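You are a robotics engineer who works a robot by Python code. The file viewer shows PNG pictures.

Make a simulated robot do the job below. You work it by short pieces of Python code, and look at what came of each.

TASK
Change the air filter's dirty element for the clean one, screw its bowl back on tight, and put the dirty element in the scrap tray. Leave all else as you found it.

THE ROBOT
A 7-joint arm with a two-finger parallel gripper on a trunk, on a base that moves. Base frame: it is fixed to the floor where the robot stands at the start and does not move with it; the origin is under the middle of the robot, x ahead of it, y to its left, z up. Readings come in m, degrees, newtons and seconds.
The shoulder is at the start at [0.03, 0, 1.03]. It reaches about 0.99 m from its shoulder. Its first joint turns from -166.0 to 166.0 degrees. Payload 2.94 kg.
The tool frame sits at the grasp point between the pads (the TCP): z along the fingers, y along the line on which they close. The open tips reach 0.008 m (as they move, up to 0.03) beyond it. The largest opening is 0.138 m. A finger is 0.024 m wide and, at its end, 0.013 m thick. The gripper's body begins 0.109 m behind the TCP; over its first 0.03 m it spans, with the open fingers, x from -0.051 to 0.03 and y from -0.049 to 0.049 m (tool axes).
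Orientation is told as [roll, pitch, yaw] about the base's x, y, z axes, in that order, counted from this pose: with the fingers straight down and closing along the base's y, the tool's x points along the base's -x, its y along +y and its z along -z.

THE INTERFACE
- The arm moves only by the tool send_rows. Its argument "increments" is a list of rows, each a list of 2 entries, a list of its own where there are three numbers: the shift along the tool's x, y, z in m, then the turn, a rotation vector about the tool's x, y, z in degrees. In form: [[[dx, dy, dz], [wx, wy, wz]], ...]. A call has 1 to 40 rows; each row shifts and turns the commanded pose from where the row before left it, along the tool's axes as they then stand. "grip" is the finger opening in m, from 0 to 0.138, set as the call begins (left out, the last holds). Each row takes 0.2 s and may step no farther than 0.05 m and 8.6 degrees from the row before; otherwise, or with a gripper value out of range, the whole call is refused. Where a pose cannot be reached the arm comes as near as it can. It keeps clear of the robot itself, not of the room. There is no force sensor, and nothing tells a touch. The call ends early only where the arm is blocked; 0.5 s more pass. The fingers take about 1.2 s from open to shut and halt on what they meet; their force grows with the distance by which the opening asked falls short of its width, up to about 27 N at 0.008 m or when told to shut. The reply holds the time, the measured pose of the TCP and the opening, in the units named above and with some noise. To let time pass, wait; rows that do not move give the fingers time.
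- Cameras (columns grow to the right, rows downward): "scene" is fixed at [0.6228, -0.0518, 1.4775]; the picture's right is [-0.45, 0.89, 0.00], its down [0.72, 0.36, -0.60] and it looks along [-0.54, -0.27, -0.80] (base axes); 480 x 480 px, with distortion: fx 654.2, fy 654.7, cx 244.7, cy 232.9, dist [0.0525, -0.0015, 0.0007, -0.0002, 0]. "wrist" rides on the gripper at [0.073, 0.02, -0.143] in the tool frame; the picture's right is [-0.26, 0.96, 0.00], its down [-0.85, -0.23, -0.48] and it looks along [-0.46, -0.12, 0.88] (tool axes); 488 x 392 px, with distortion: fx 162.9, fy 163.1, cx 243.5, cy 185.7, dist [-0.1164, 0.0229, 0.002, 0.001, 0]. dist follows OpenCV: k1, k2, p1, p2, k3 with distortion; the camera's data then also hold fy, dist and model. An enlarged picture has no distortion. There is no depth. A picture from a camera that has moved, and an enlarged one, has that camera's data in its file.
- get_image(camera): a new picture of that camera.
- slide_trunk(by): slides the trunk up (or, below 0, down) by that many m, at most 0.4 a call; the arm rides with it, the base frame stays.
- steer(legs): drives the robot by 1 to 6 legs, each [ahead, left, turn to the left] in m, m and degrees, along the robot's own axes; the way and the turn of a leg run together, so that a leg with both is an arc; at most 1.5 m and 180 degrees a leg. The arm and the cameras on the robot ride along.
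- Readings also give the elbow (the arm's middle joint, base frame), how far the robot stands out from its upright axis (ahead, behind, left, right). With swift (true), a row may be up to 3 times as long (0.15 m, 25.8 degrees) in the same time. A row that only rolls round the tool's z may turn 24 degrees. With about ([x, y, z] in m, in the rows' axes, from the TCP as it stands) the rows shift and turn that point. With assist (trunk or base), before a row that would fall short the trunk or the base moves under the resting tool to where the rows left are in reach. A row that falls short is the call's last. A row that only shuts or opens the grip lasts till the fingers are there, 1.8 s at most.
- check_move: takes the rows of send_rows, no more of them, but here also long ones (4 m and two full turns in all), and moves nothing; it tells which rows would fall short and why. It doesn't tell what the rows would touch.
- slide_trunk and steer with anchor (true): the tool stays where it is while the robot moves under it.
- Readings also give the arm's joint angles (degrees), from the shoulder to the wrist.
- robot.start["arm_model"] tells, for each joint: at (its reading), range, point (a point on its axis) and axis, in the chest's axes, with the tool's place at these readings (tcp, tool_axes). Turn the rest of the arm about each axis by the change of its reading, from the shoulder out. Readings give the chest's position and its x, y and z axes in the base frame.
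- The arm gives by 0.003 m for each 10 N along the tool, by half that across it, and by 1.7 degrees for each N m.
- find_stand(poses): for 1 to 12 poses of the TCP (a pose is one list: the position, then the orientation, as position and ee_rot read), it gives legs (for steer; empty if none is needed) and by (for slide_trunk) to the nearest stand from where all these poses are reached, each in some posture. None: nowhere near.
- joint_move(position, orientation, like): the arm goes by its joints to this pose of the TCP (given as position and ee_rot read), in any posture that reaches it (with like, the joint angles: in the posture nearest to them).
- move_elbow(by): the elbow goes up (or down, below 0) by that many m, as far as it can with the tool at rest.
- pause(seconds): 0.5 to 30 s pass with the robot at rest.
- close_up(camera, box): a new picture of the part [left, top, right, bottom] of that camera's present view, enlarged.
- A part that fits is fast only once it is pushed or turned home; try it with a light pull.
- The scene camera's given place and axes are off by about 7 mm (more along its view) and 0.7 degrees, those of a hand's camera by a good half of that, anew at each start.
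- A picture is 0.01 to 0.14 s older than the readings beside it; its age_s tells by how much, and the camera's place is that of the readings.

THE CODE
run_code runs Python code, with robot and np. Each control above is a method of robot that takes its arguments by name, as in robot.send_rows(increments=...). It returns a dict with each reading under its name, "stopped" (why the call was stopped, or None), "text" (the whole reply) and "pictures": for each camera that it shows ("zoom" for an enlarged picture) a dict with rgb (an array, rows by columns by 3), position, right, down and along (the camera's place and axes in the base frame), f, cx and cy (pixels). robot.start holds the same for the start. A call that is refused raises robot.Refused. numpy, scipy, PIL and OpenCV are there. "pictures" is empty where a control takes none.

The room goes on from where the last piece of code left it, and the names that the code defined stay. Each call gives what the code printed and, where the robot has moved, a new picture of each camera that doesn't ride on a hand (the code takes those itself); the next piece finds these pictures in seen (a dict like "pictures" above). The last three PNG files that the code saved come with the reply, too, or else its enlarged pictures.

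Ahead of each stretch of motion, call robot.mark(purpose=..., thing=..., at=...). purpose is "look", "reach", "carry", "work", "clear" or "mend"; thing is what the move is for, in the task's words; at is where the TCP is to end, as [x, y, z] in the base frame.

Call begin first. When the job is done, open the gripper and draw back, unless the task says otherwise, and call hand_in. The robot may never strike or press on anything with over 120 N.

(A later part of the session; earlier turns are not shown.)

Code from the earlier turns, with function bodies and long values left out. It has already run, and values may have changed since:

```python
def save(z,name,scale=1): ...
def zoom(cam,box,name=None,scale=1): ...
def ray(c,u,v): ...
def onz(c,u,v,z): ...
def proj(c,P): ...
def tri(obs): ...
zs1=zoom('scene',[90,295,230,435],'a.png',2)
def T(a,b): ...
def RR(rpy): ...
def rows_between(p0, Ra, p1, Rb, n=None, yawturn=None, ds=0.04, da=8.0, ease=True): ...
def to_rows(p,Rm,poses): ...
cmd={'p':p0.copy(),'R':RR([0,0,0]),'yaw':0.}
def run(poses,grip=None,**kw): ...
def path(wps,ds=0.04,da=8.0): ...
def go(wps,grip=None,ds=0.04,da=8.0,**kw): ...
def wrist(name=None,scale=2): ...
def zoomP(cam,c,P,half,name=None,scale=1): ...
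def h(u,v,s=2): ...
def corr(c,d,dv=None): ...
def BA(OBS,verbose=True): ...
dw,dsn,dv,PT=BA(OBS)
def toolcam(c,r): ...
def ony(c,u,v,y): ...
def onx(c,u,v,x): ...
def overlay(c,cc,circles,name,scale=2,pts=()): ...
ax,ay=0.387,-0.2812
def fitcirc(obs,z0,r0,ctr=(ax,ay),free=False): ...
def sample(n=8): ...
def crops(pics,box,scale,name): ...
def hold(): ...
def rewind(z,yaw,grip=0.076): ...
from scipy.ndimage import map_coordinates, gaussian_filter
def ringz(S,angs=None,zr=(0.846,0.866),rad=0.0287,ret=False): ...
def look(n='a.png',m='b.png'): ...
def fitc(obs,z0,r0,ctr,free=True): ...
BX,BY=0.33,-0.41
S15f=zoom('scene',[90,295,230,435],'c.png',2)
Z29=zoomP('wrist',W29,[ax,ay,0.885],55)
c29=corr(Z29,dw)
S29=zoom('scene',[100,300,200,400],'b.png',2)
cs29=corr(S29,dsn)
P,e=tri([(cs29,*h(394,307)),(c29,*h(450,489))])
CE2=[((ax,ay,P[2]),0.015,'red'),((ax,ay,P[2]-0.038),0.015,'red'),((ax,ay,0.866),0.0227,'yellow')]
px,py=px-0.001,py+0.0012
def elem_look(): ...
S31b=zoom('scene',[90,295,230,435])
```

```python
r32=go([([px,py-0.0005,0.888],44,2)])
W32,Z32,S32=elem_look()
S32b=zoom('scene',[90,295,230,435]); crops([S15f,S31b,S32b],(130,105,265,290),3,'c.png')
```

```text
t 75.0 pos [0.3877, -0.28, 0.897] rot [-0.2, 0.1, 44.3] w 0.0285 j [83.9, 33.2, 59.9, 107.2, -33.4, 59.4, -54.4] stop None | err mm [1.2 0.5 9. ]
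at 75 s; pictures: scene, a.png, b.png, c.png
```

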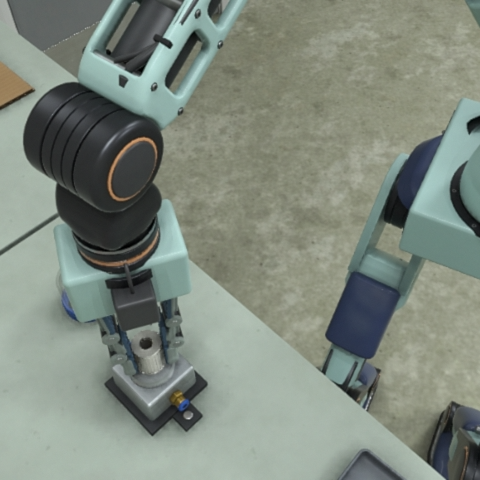

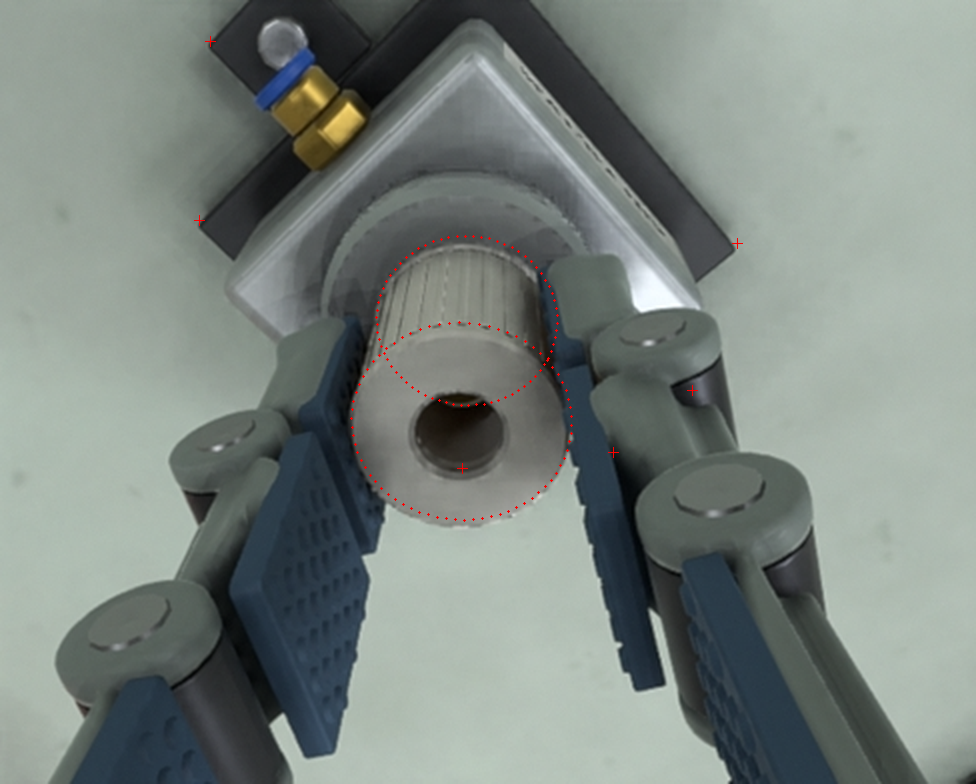

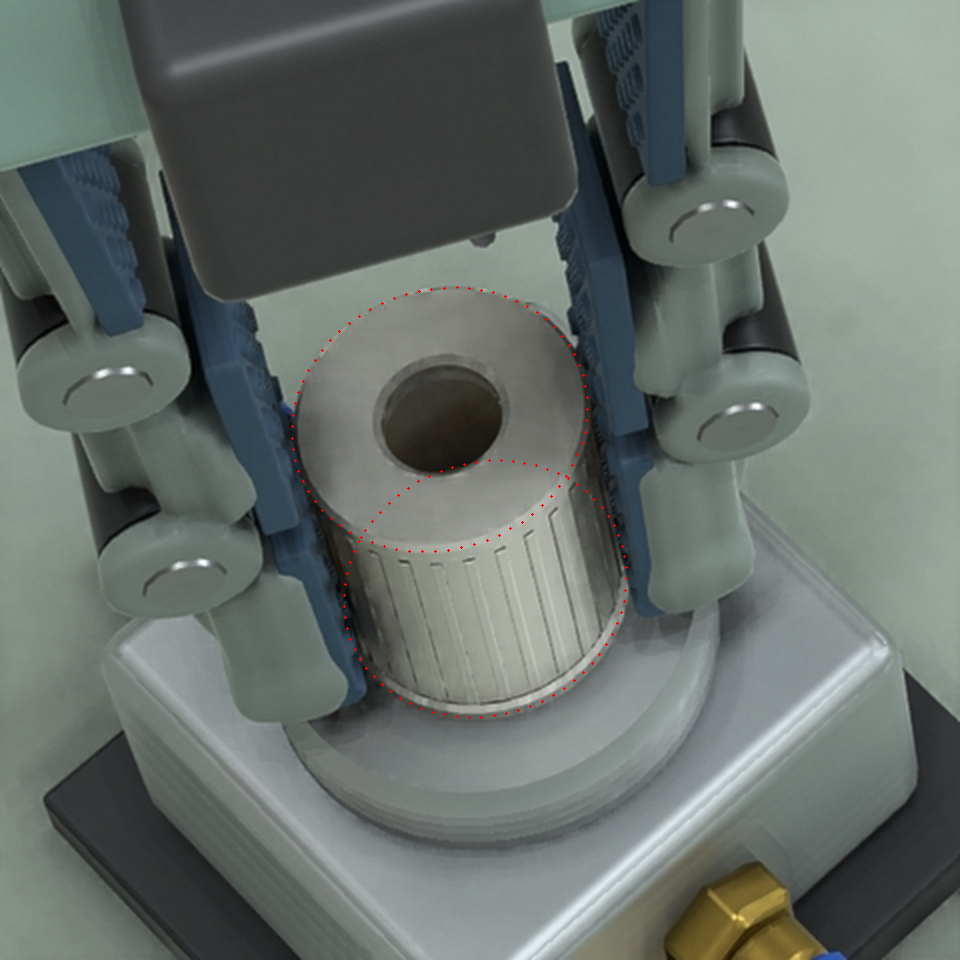

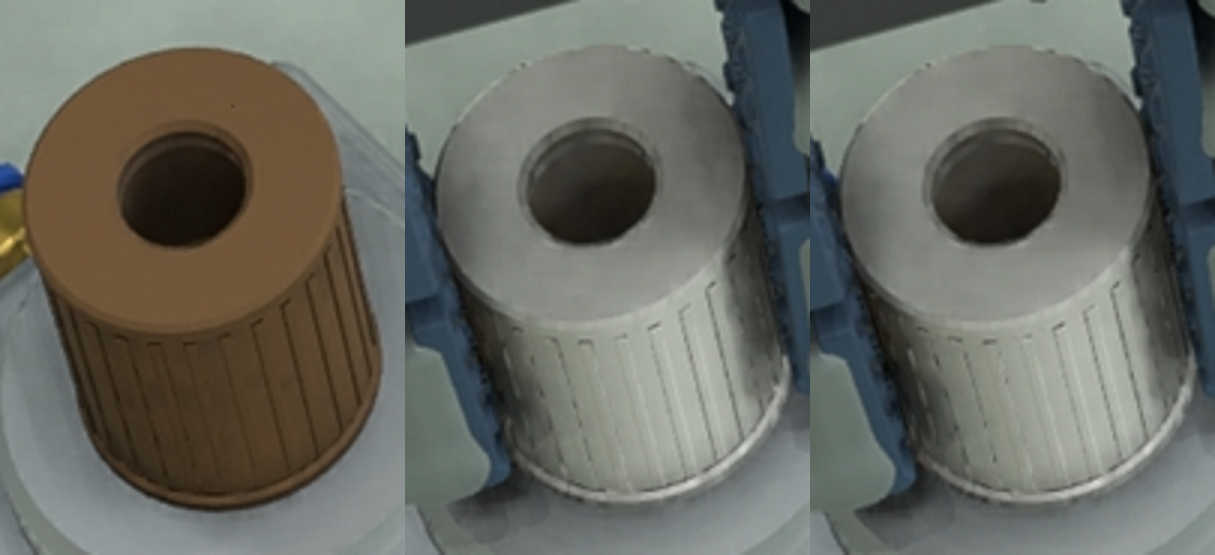

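```python
robot.mark(purpose='clear',thing="clean element",at=[ax,ay,0.94])
r33=go([([px,py-0.0005,0.897],44,1)])
ps,y=path([([px,py-0.0005,0.918],44,1),([px,py-0.002,0.942],48,1)])
r34=run(hold()+ps,grip=0.058);cmd['yaw']=y
robot.mark(purpose='reach',thing="air filter's bowl",at=[BX,BY,0.839])
r35=go([([0.378,-0.302,0.95],64,2),([0.345,-0.38,0.938],105,5),([BX+0.001,BY+0.001,0.905],125,3)],grip=0.082)
W35=wrist(); Z35=zoomP('wrist',W35,[BX,BY,0.84],55)
b0=(BX+0.0015,BY+0.002)
CB=[((*b0,0.810),0.0287,'red'),((*b0,0.826),0.0287,'yellow')]
overlay(Z35,corr(Z35,dw),CB,'a.png',pts=[[*b0,0.875]])
S35=zoom('scene',[30,230,170,370]);overlay(S35,corr(S35,dsn),CB,'b.png',pts=[[*b0,0.875]])
S35b=zoom('scene',[90,295,230,435]); crops([S15f,S35b],(120,105,275,290),3,'c.png')
```

```text
t 75.5 pos [0.3877, -0.2802, 0.8969] rot [0.1, -0.3, 44.1] w 0.0285 j [84.8, 33.3, 60.8, 107.3, -33.5, 59.7, -54.2] stop None | err mm [ 1.2  0.3 -0.1]
t 77.0 pos [0.3864, -0.2817, 0.9412] rot [-0.1, -0.3, 47.9] w 0.0581 j [88.0, 30.0, 64.8, 104.3, -29.7, 65.0, -60.9] stop None | err mm [-0.1  0.3 -0.8]
t 79.4 pos [0.3315, -0.4088, 0.9026] rot [-0.2, -0.3, 125.0] w 0.082 j [100.5, 51.0, 74.0, 95.2, -50.5, 74.4, -141.6] stop None | err mm [ 0.5  0.2 -2.4]
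at 79 s; pictures: scene, a.png, b.png, c.png
```

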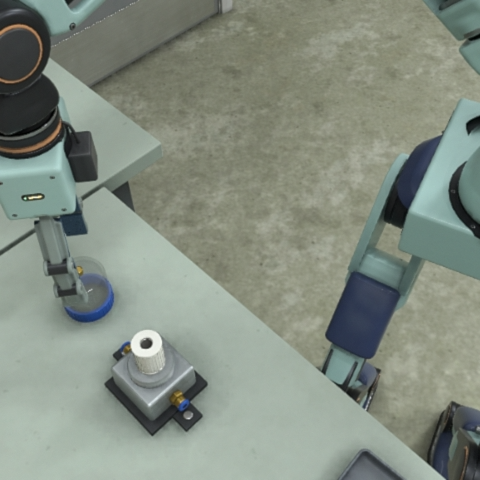

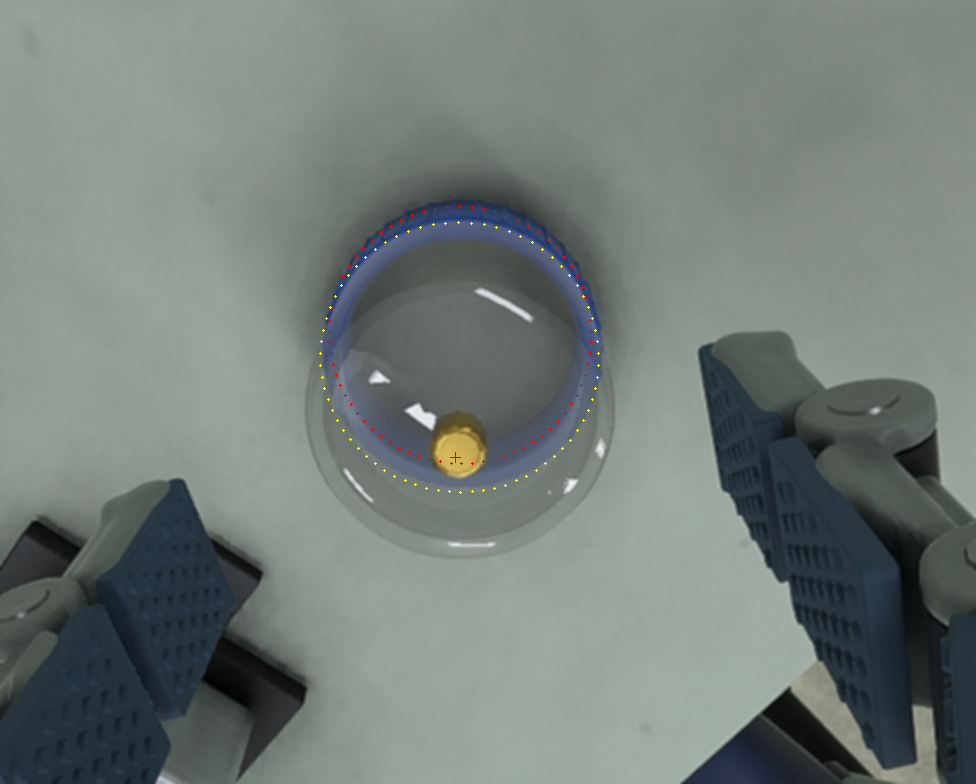

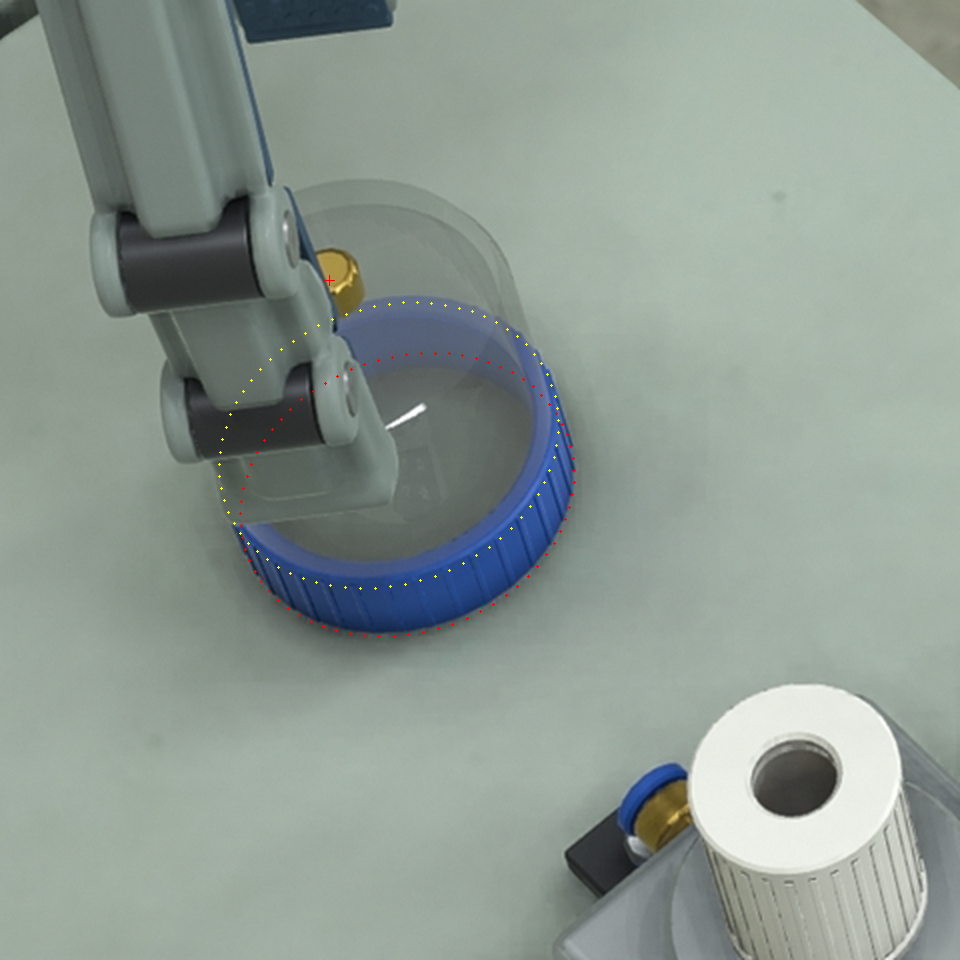

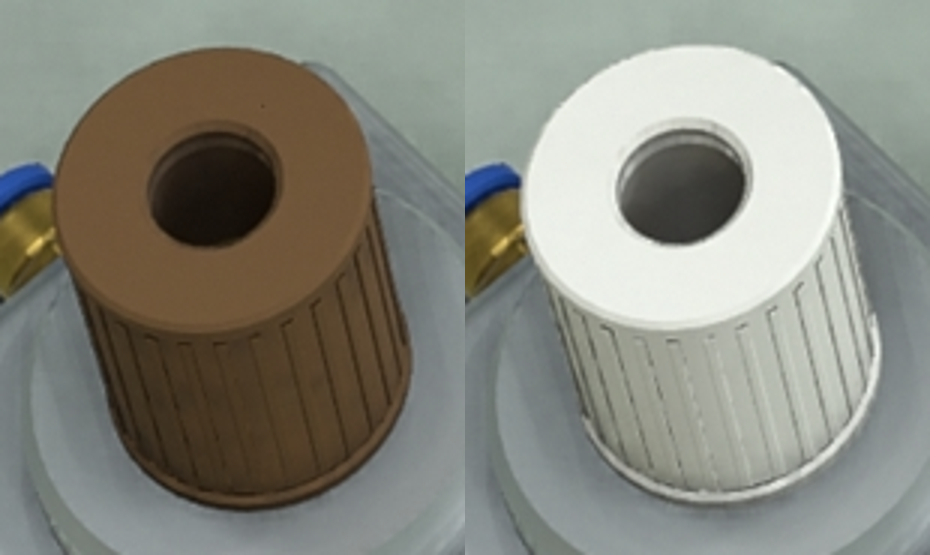

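```python
qx,qy=0.3307,-0.4092
r36=go([([qx,qy,0.865],125,1),([qx,qy,0.840],125,2)],grip=0.076)
r37=run(hold(),grip=0.0)
W37=wrist(); Z37=zoomP('wrist',W37,[BX,BY,0.835],55)
robot.mark(purpose='carry',thing="air filter's bowl",at=[ax,ay,0.889])
bx,by=ax,ay+0.0003
r38=go([([qx,qy,0.865],125,1),([qx+0.002,qy+0.004,0.90],130,1),([0.340,-0.388,0.932],138,1),([0.353,-0.358,0.953],146,1),([0.368,-0.324,0.962],154,1),([0.381,-0.295,0.961],162,1),([bx,by,0.955],168,1),([bx,by,0.942],168,1)])
W38=wrist(); Z38=zoomP('wrist',W38,[ax,ay,0.90],60)
CB=[((ax,ay,0.912),0.0287,'red'),((ax,ay,0.928),0.0287,'yellow')]
overlay(Z38,corr(Z38,dw),CB,'a.png',pts=[PT[k] for k in ['B','C','D','E','H','I','J','G']])
S38=zoom('scene',[80,265,220,405]);overlay(S38,corr(S38,dsn),CB,'b.png')
```

```text
t 80.5 pos [0.3313, -0.4093, 0.8377] rot [0.0, 0.0, 124.9] w 0.0763 j [98.9, 55.3, 69.2, 98.8, -56.0, 67.9, -138.4] stop None | err mm [ 0.6 -0.1 -2.3]
t 81.6 pos [0.3308, -0.4083, 0.8385] rot [0.0, 0.1, 124.9] w 0.0575 j [98.9, 55.1, 69.3, 98.8, -55.9, 67.9, -138.4] stop None | err mm [ 0.1  0.9 -1.5]
t 83.7 pos [0.3872, -0.2812, 0.9407] rot [-0.2, -0.1, 168.0] w 0.0575 j [95.3, 49.7, 87.0, 104.2, -50.8, 78.6, -164.3] stop None | err mm [ 0.2 -0.3 -1.3]
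at 84 s; pictures: scene, a.png, b.png
```

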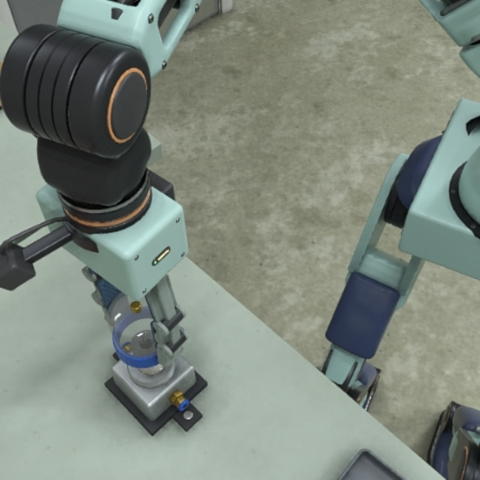

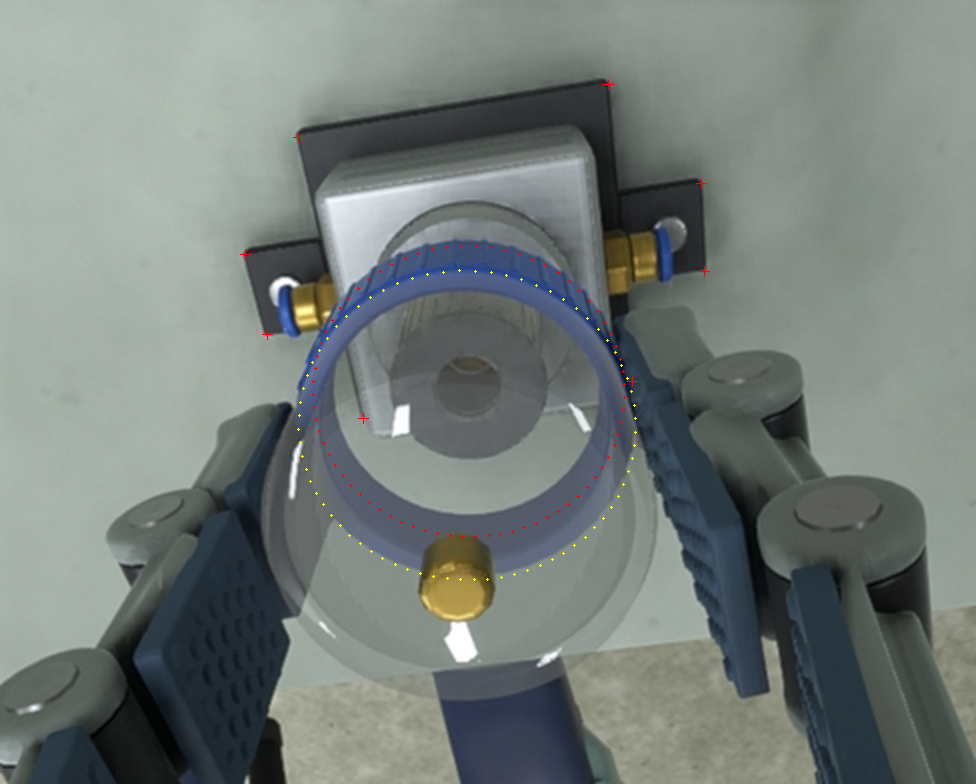

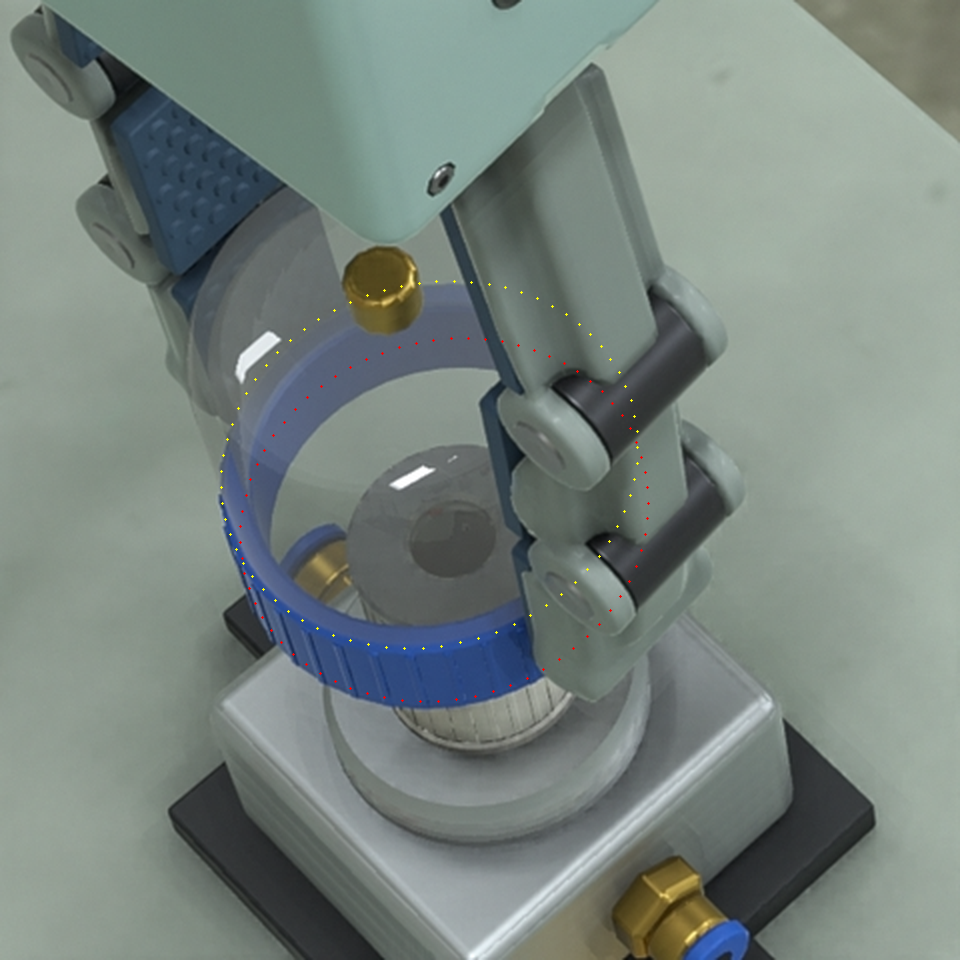

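```python
r39=go([([bx,by,0.902],168,3),([bx,by,0.8895],168,3)])
W39,Z39,S39=look()
```

```text
t 85.0 pos [0.3868, -0.2809, 0.8912] rot [0.0, 0.0, 167.9] w 0.0575 j [93.7, 52.9, 82.6, 107.7, -55.5, 73.7, -161.6] stop None | err mm [-0.2  0.   1.7]
ring rise 5.5
at 85 s; pictures: scene, a.png, b.png
```

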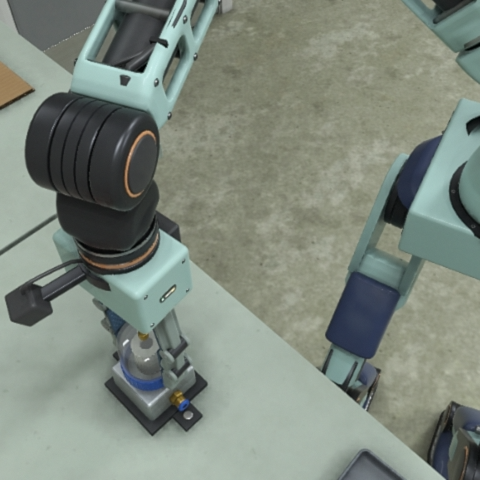

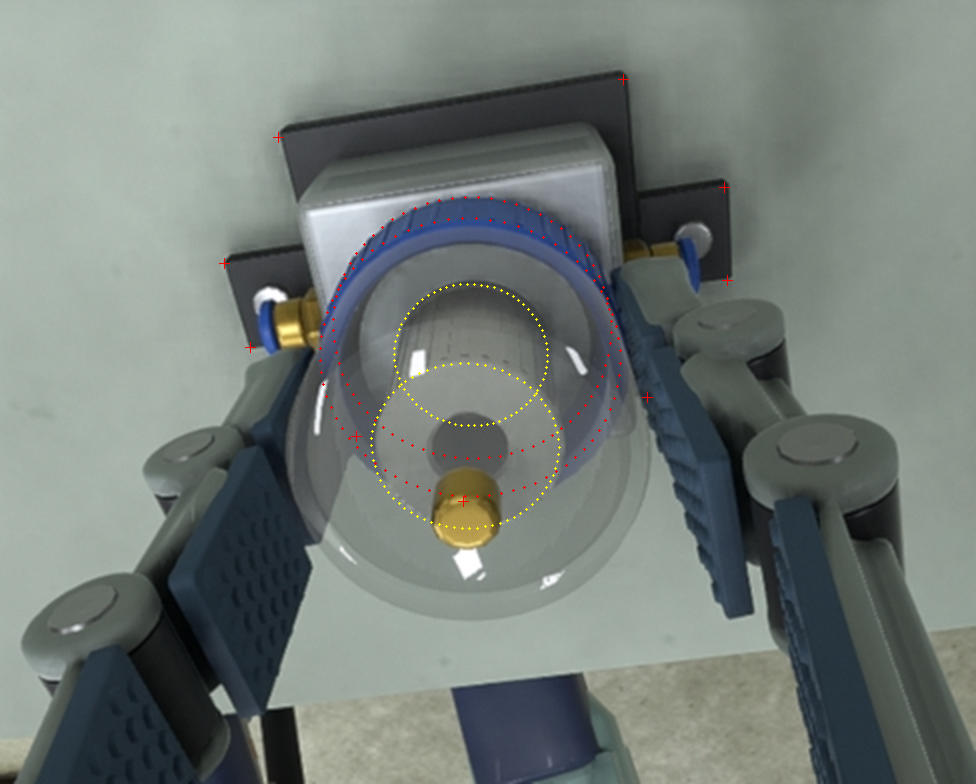

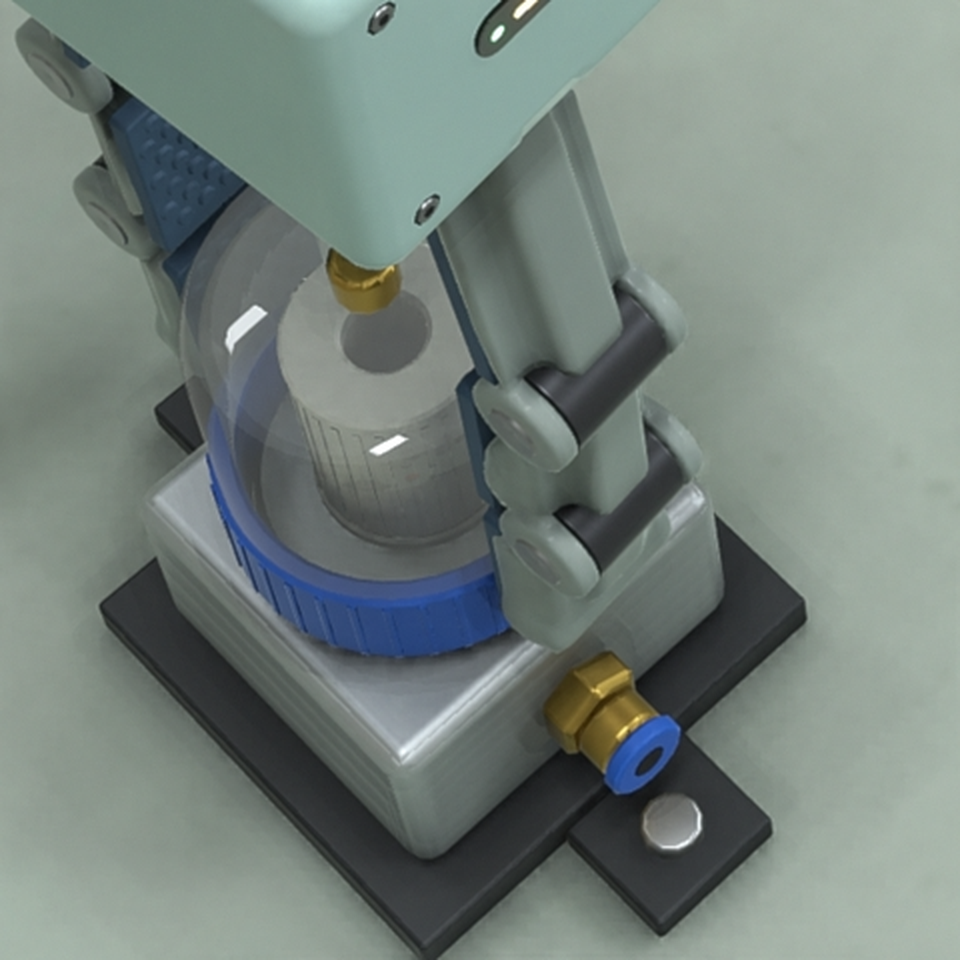

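```python
def roll_poses(q,y0,y1,step):
    n=int(np.ceil(abs(y1-y0)/step)); return [(np.array(q,float),RR([0,0,y0+(y1-y0)*s])) for s in np.arange(1,n+1)/n]
robot.mark(purpose='work',thing="air filter's bowl",at=[ax,ay,0.889])
q=[bx,by,0.889]
ps=[(np.array(q),RR([0,0,162]))]+roll_poses(q,162,-195,11.5)
r40=run(ps);cmd['yaw']=-195
print(r40['text'])
W40,Z40,S40=look()
```

```text
t 92.0 pos [0.3869, -0.2813, 0.8888] rot [0.1, -0.2, 164.9] w 0.0575 j [43.7, 21.1, 6.6, 107.7, -3.1, 51.6, 159.5] stop None | err mm [-0.1 -0.4 -0.2]
t: 92.0
position: [0.3869, -0.2813, 0.8888]
ee_rot: [0.1, -0.2, 164.9]
width: 0.0575
joint angles: [43.7, 21.1, 6.6, 107.7, -3.1, 51.6, 159.5]
elbow: [0.1482, -0.1103, 1.3528]
joints allow a turn about the tool's z of: [20.0, -360.0]
trunk travel left (down, up): [-0.25, 0.204]
robot x, y, heading: [0.0029, 0.0004, -0.1]
stands out: [0.477, 0.283, 0.283, 0.341]
chest position: [0.0, 0.0013, 1.0297]
chest axes: [[1.0, 0.0, 0.0004], [0.0, 1.0, -0.0001], [-0.0004, 0.0001, 1.0]]
ring rise 3.5
at 92 s; pictures: scene, a.png, b.png
```

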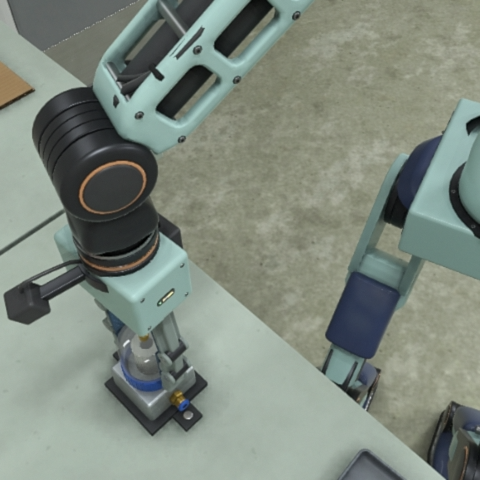

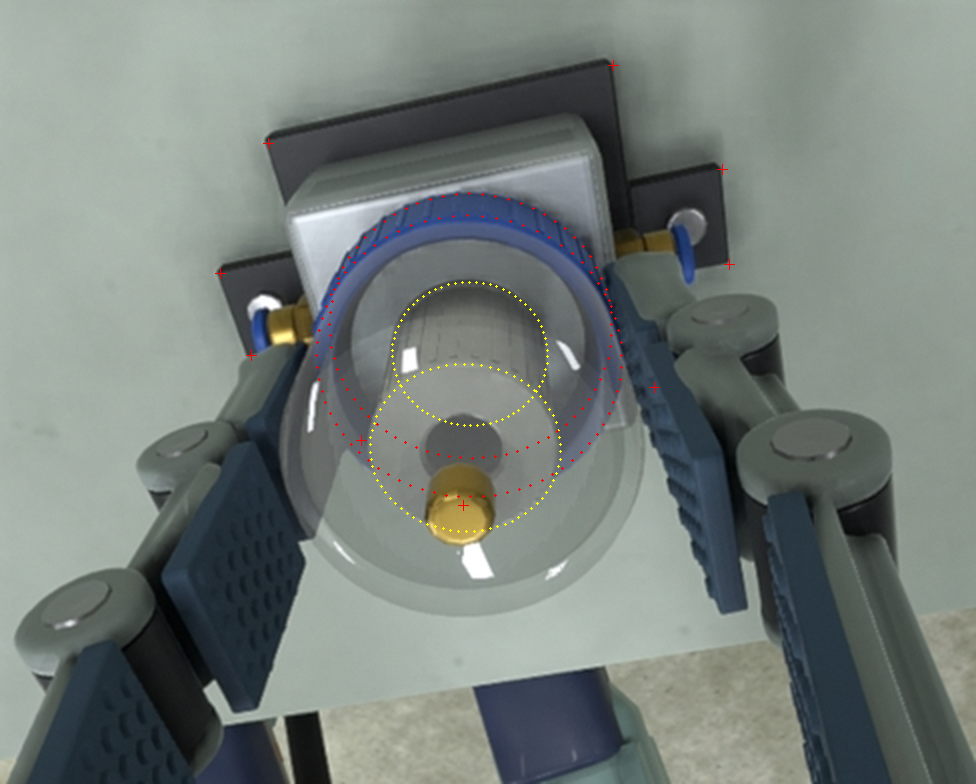

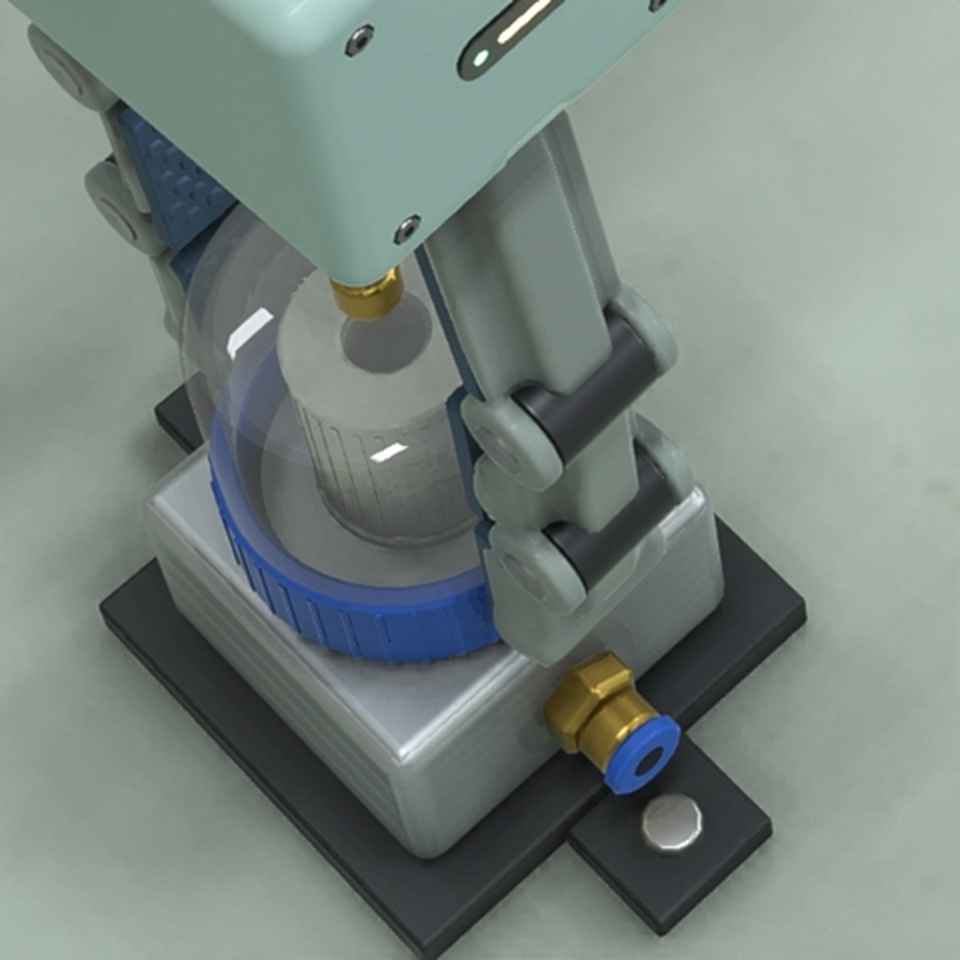

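```python
robot.mark(purpose='reach',thing="air filter's bowl",at=[ax,ay,0.889])
r41=rewind(0.8895,172)
robot.mark(purpose='work',thing="air filter's bowl",at=[ax,ay,0.887])
q=[bx,by,0.8875]
ps=hold()+[(np.array([bx,by,0.8885]),RR([0,0,166])),(np.array(q),RR([0,0,158]))]+roll_poses(q,158,-198,11.5)
r42=run(ps,grip=0.0);cmd['yaw']=-198
W42,Z42,S42=look()
```

```text
t 96.3 pos [0.3879, -0.2808, 0.8887] rot [0.2, -0.1, 172.1] w 0.0756 j [93.6, 53.6, 82.8, 108.0, -56.4, 73.9, -165.1] stop None | err mm [ 0.9  0.1 -0.8]
t 104.0 pos [0.3874, -0.2817, 0.8873] rot [0.3, -0.3, 161.7] w 0.0566 j [44.1, 21.3, 7.4, 107.8, -3.8, 51.2, 163.4] stop None | err mm [ 0.4 -0.8 -0.2]
ring rise 1.7
at 104 s; pictures: scene, a.png, b.png
```

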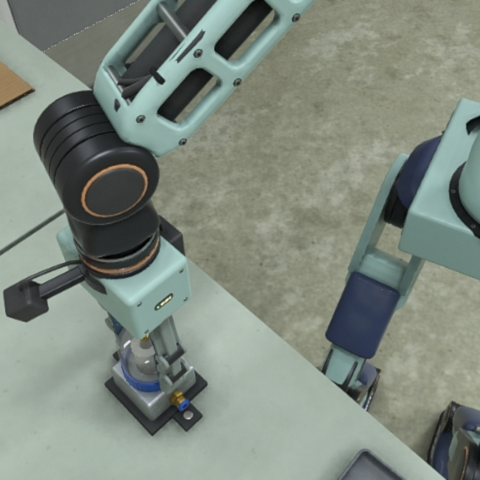

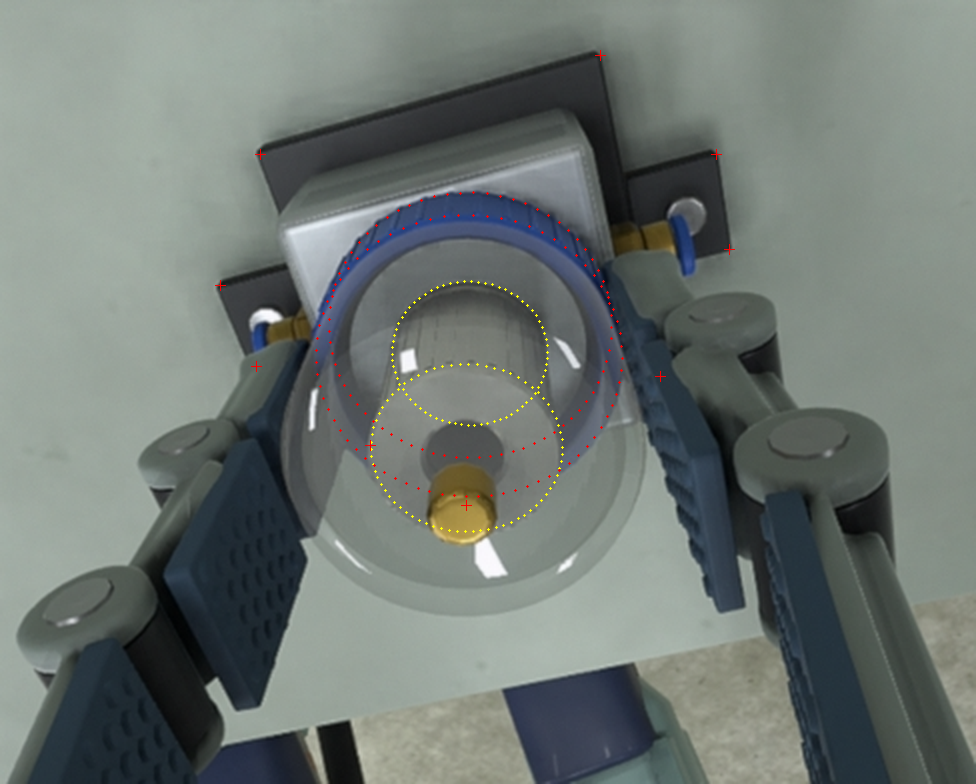

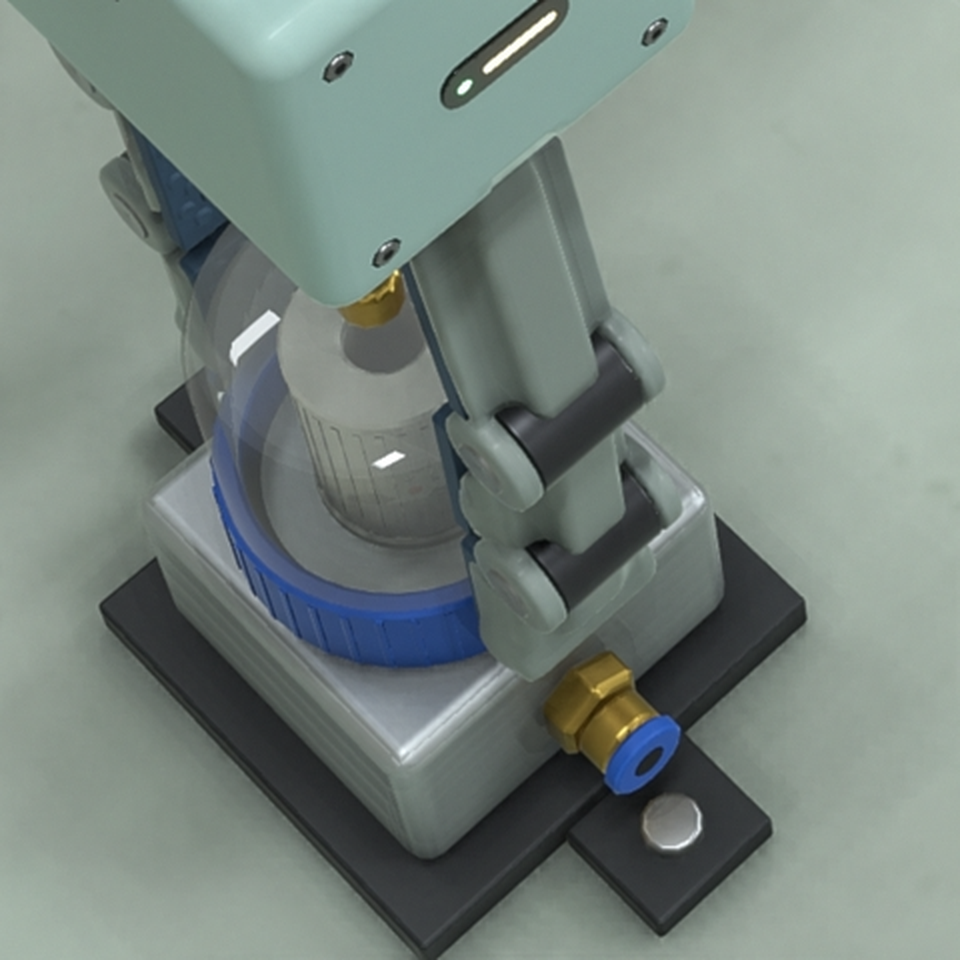

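```python
robot.mark(purpose='reach',thing="air filter's bowl",at=[ax,ay,0.887])
r43=rewind(0.8872,178)
robot.mark(purpose='work',thing="air filter's bowl",at=[ax,ay,0.885])
q=[bx,by,0.8852]
ps=hold()+[(np.array([bx,by,0.8862]),RR([0,0,172])),(np.array(q),RR([0,0,164]))]+roll_poses(q,164,-135,11.5)
r44=run(ps,grip=0.0);cmd['yaw']=-135
W44,Z44,S44=look()
```

```text
t 108.3 pos [0.388, -0.2811, 0.8864] rot [-0.1, 0.1, 178.1] w 0.0759 j [93.8, 54.3, 83.1, 108.0, -56.9, 74.0, -170.9] stop None | err mm [ 1.  -0.2 -0.8]
t 114.9 pos [0.3874, -0.2812, 0.8852] rot [-0.1, -0.3, -135.2] w 0.0576 j [53.3, 22.4, 18.5, 107.9, -9.3, 51.3, 105.1] stop None | err mm [ 0.4 -0.3  0. ]
ring rise 0.1
at 115 s; pictures: scene, a.png, b.png
```

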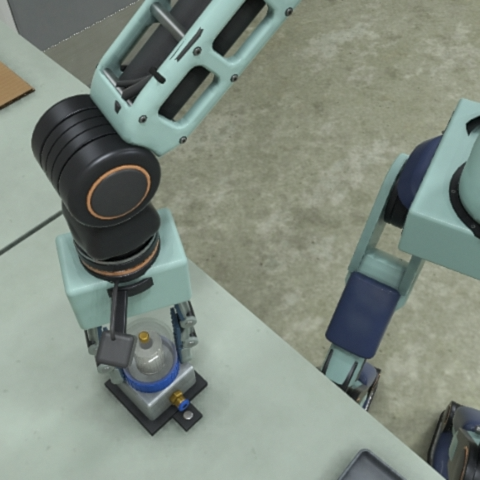

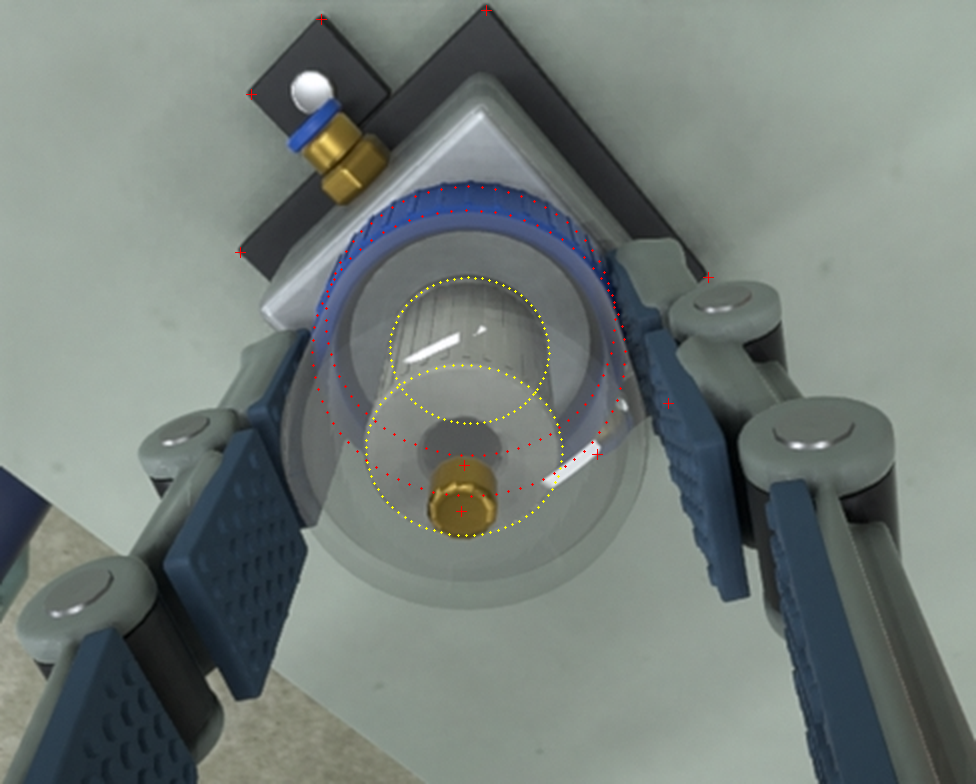

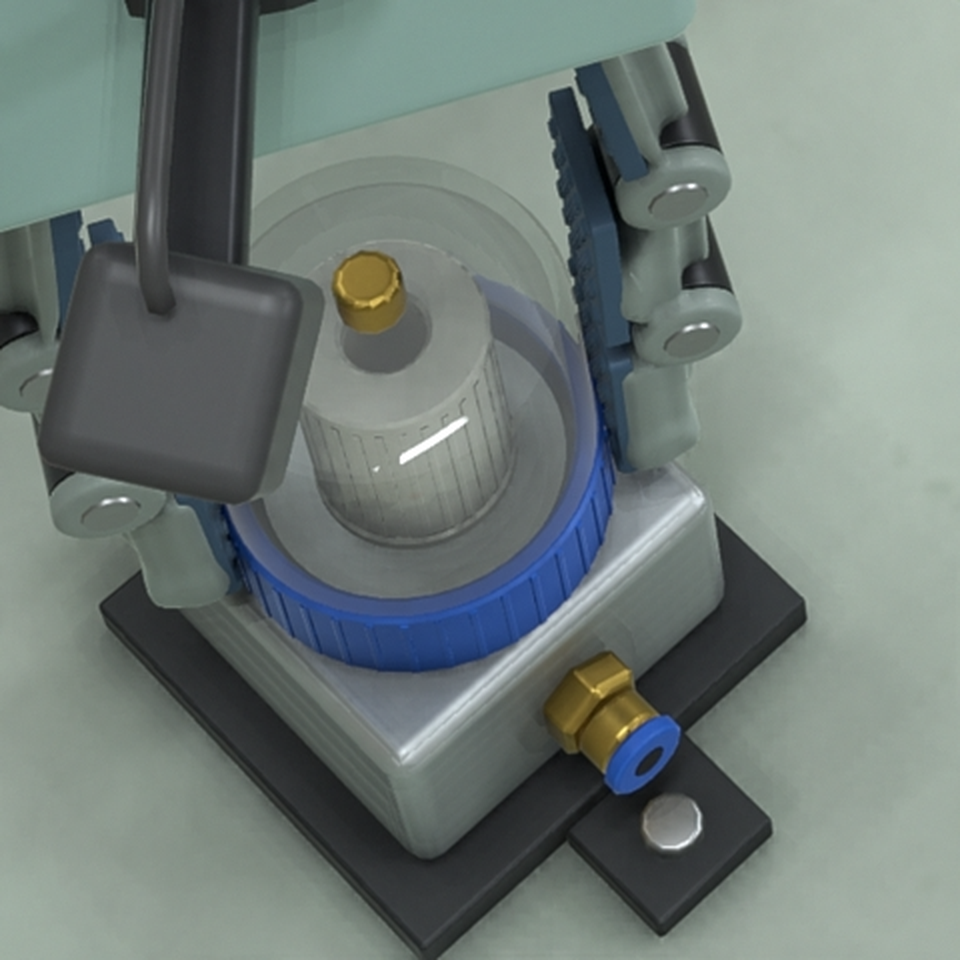

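```python
def ribs(S,a0=5,a1=65):
    cc=corr(S,dsn);im=S['rgb'].astype(float).sum(2);A=np.arange(a0,a1,0.25);v=0
    for z in np.arange(0.859,0.868,0.001):
        P=np.stack([ax+0.0287*np.cos(np.radians(A)),ay+0.0287*np.sin(np.radians(A)),0*A+z],1);uv=proj(cc,P)
        v=v+map_coordinates(im,[uv[:,1],uv[:,0]],order=1)
    v=v-gaussian_filter(v,10)
    return A,v
def ribshift(Sa,Sb,a0=5,a1=65):
    A,va=ribs(Sa,a0,a1);_,vb=ribs(Sb,a0,a1);best=[]
    for k in range(-24,25):
        n=len(A);a=va[24:n-24];b=vb[24+k:n-24+k];best.append((a@b/np.sqrt((a@a)*(b@b)),k*0.25))
    return [(round(float(c),2),s) for c,s in sorted(best)[::-1][:2]]
A,v=ribs(zs1,-10,100);ac=np.correlate(v,v,'full')[len(v)-1:];print('period',(np.argmax(ac[24:60])+24)*0.25,'vs start',ribshift(zs1,S44))
r45=run(roll_poses(q,-135,-159,6));cmd['yaw']=-159
W45,Z45,S45=look();print(ribshift(S44,S45,25,85))
```

```text
period 10.25 vs start [(0.97, -2.0), (0.9, -2.25)]
t 116.0 pos [0.3872, -0.2811, 0.885] rot [-0.1, -0.1, -158.6] w 0.0576 j [48.9, 21.8, 13.0, 108.1, -6.3, 50.9, 125.8] stop None | err mm [ 0.2 -0.2 -0.2]
ring rise 0.1
[(0.99, -3.75), (0.93, -3.5)]
at 116 s; pictures: scene, a.png, b.png
```

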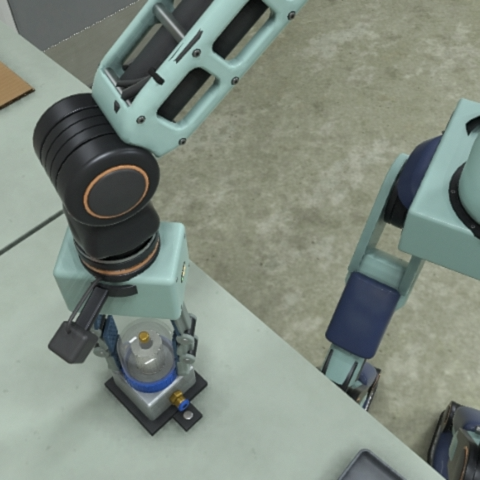

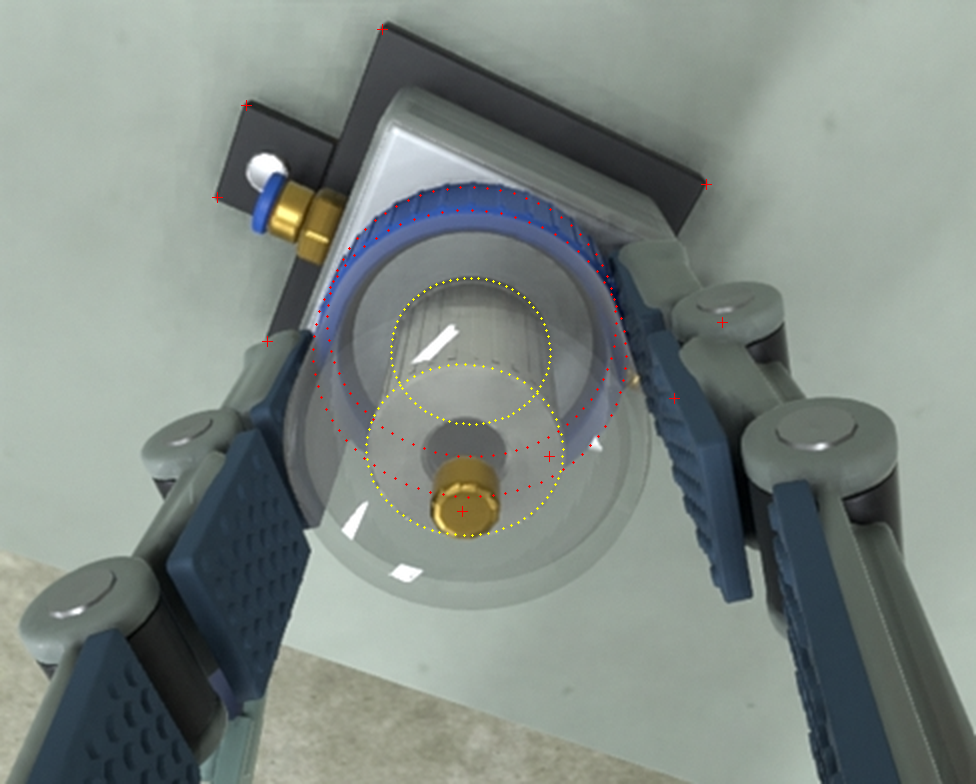

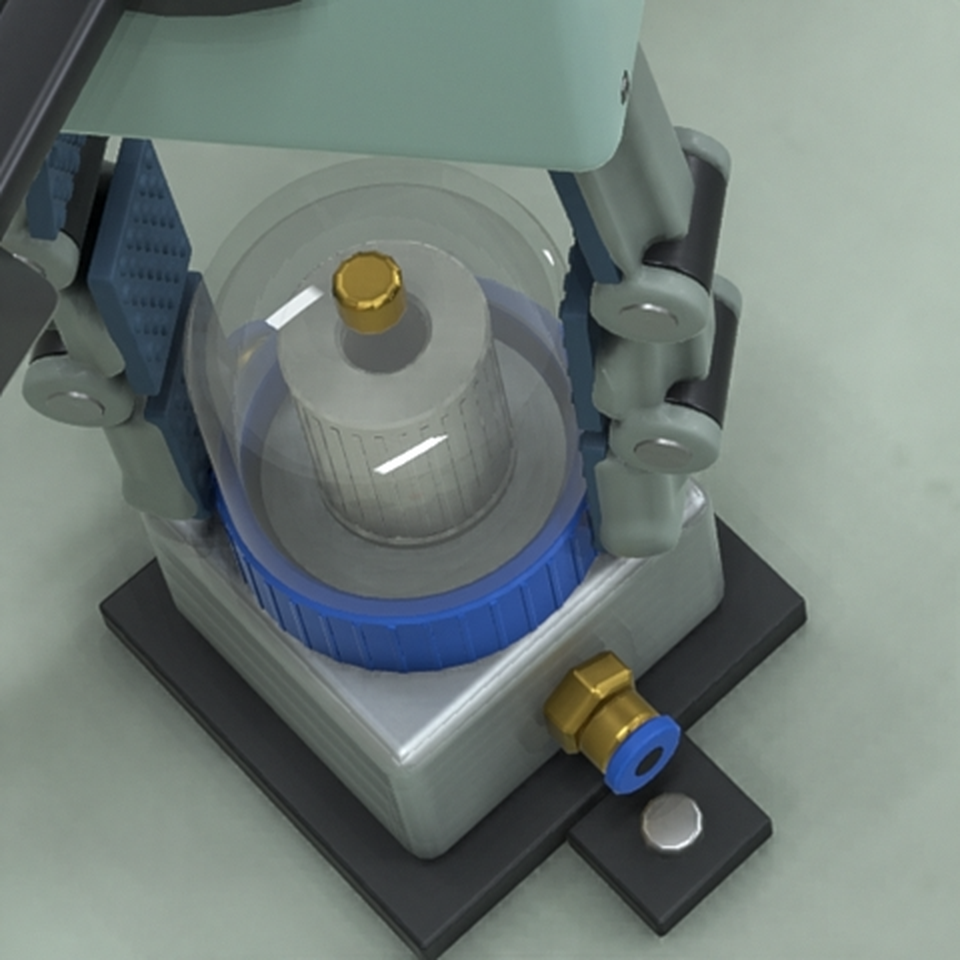

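```python
r46=run(roll_poses(q,-159,-174,5));cmd['yaw']=-174
W46,Z46,S46=look();print(ribshift(S45,S46,10,70))
```

```text
t 117.0 pos [0.3885, -0.2817, 0.8856] rot [0.1, 0.0, -172.9] w 0.0576 j [47.9, 21.7, 11.8, 108.2, -5.8, 50.5, 139.7] stop None | err mm [ 1.5 -0.8  0.4]
ring rise 0.0
[(0.97, -0.25), (0.92, 0.0)]
at 117 s; pictures: scene, a.png, b.png
```

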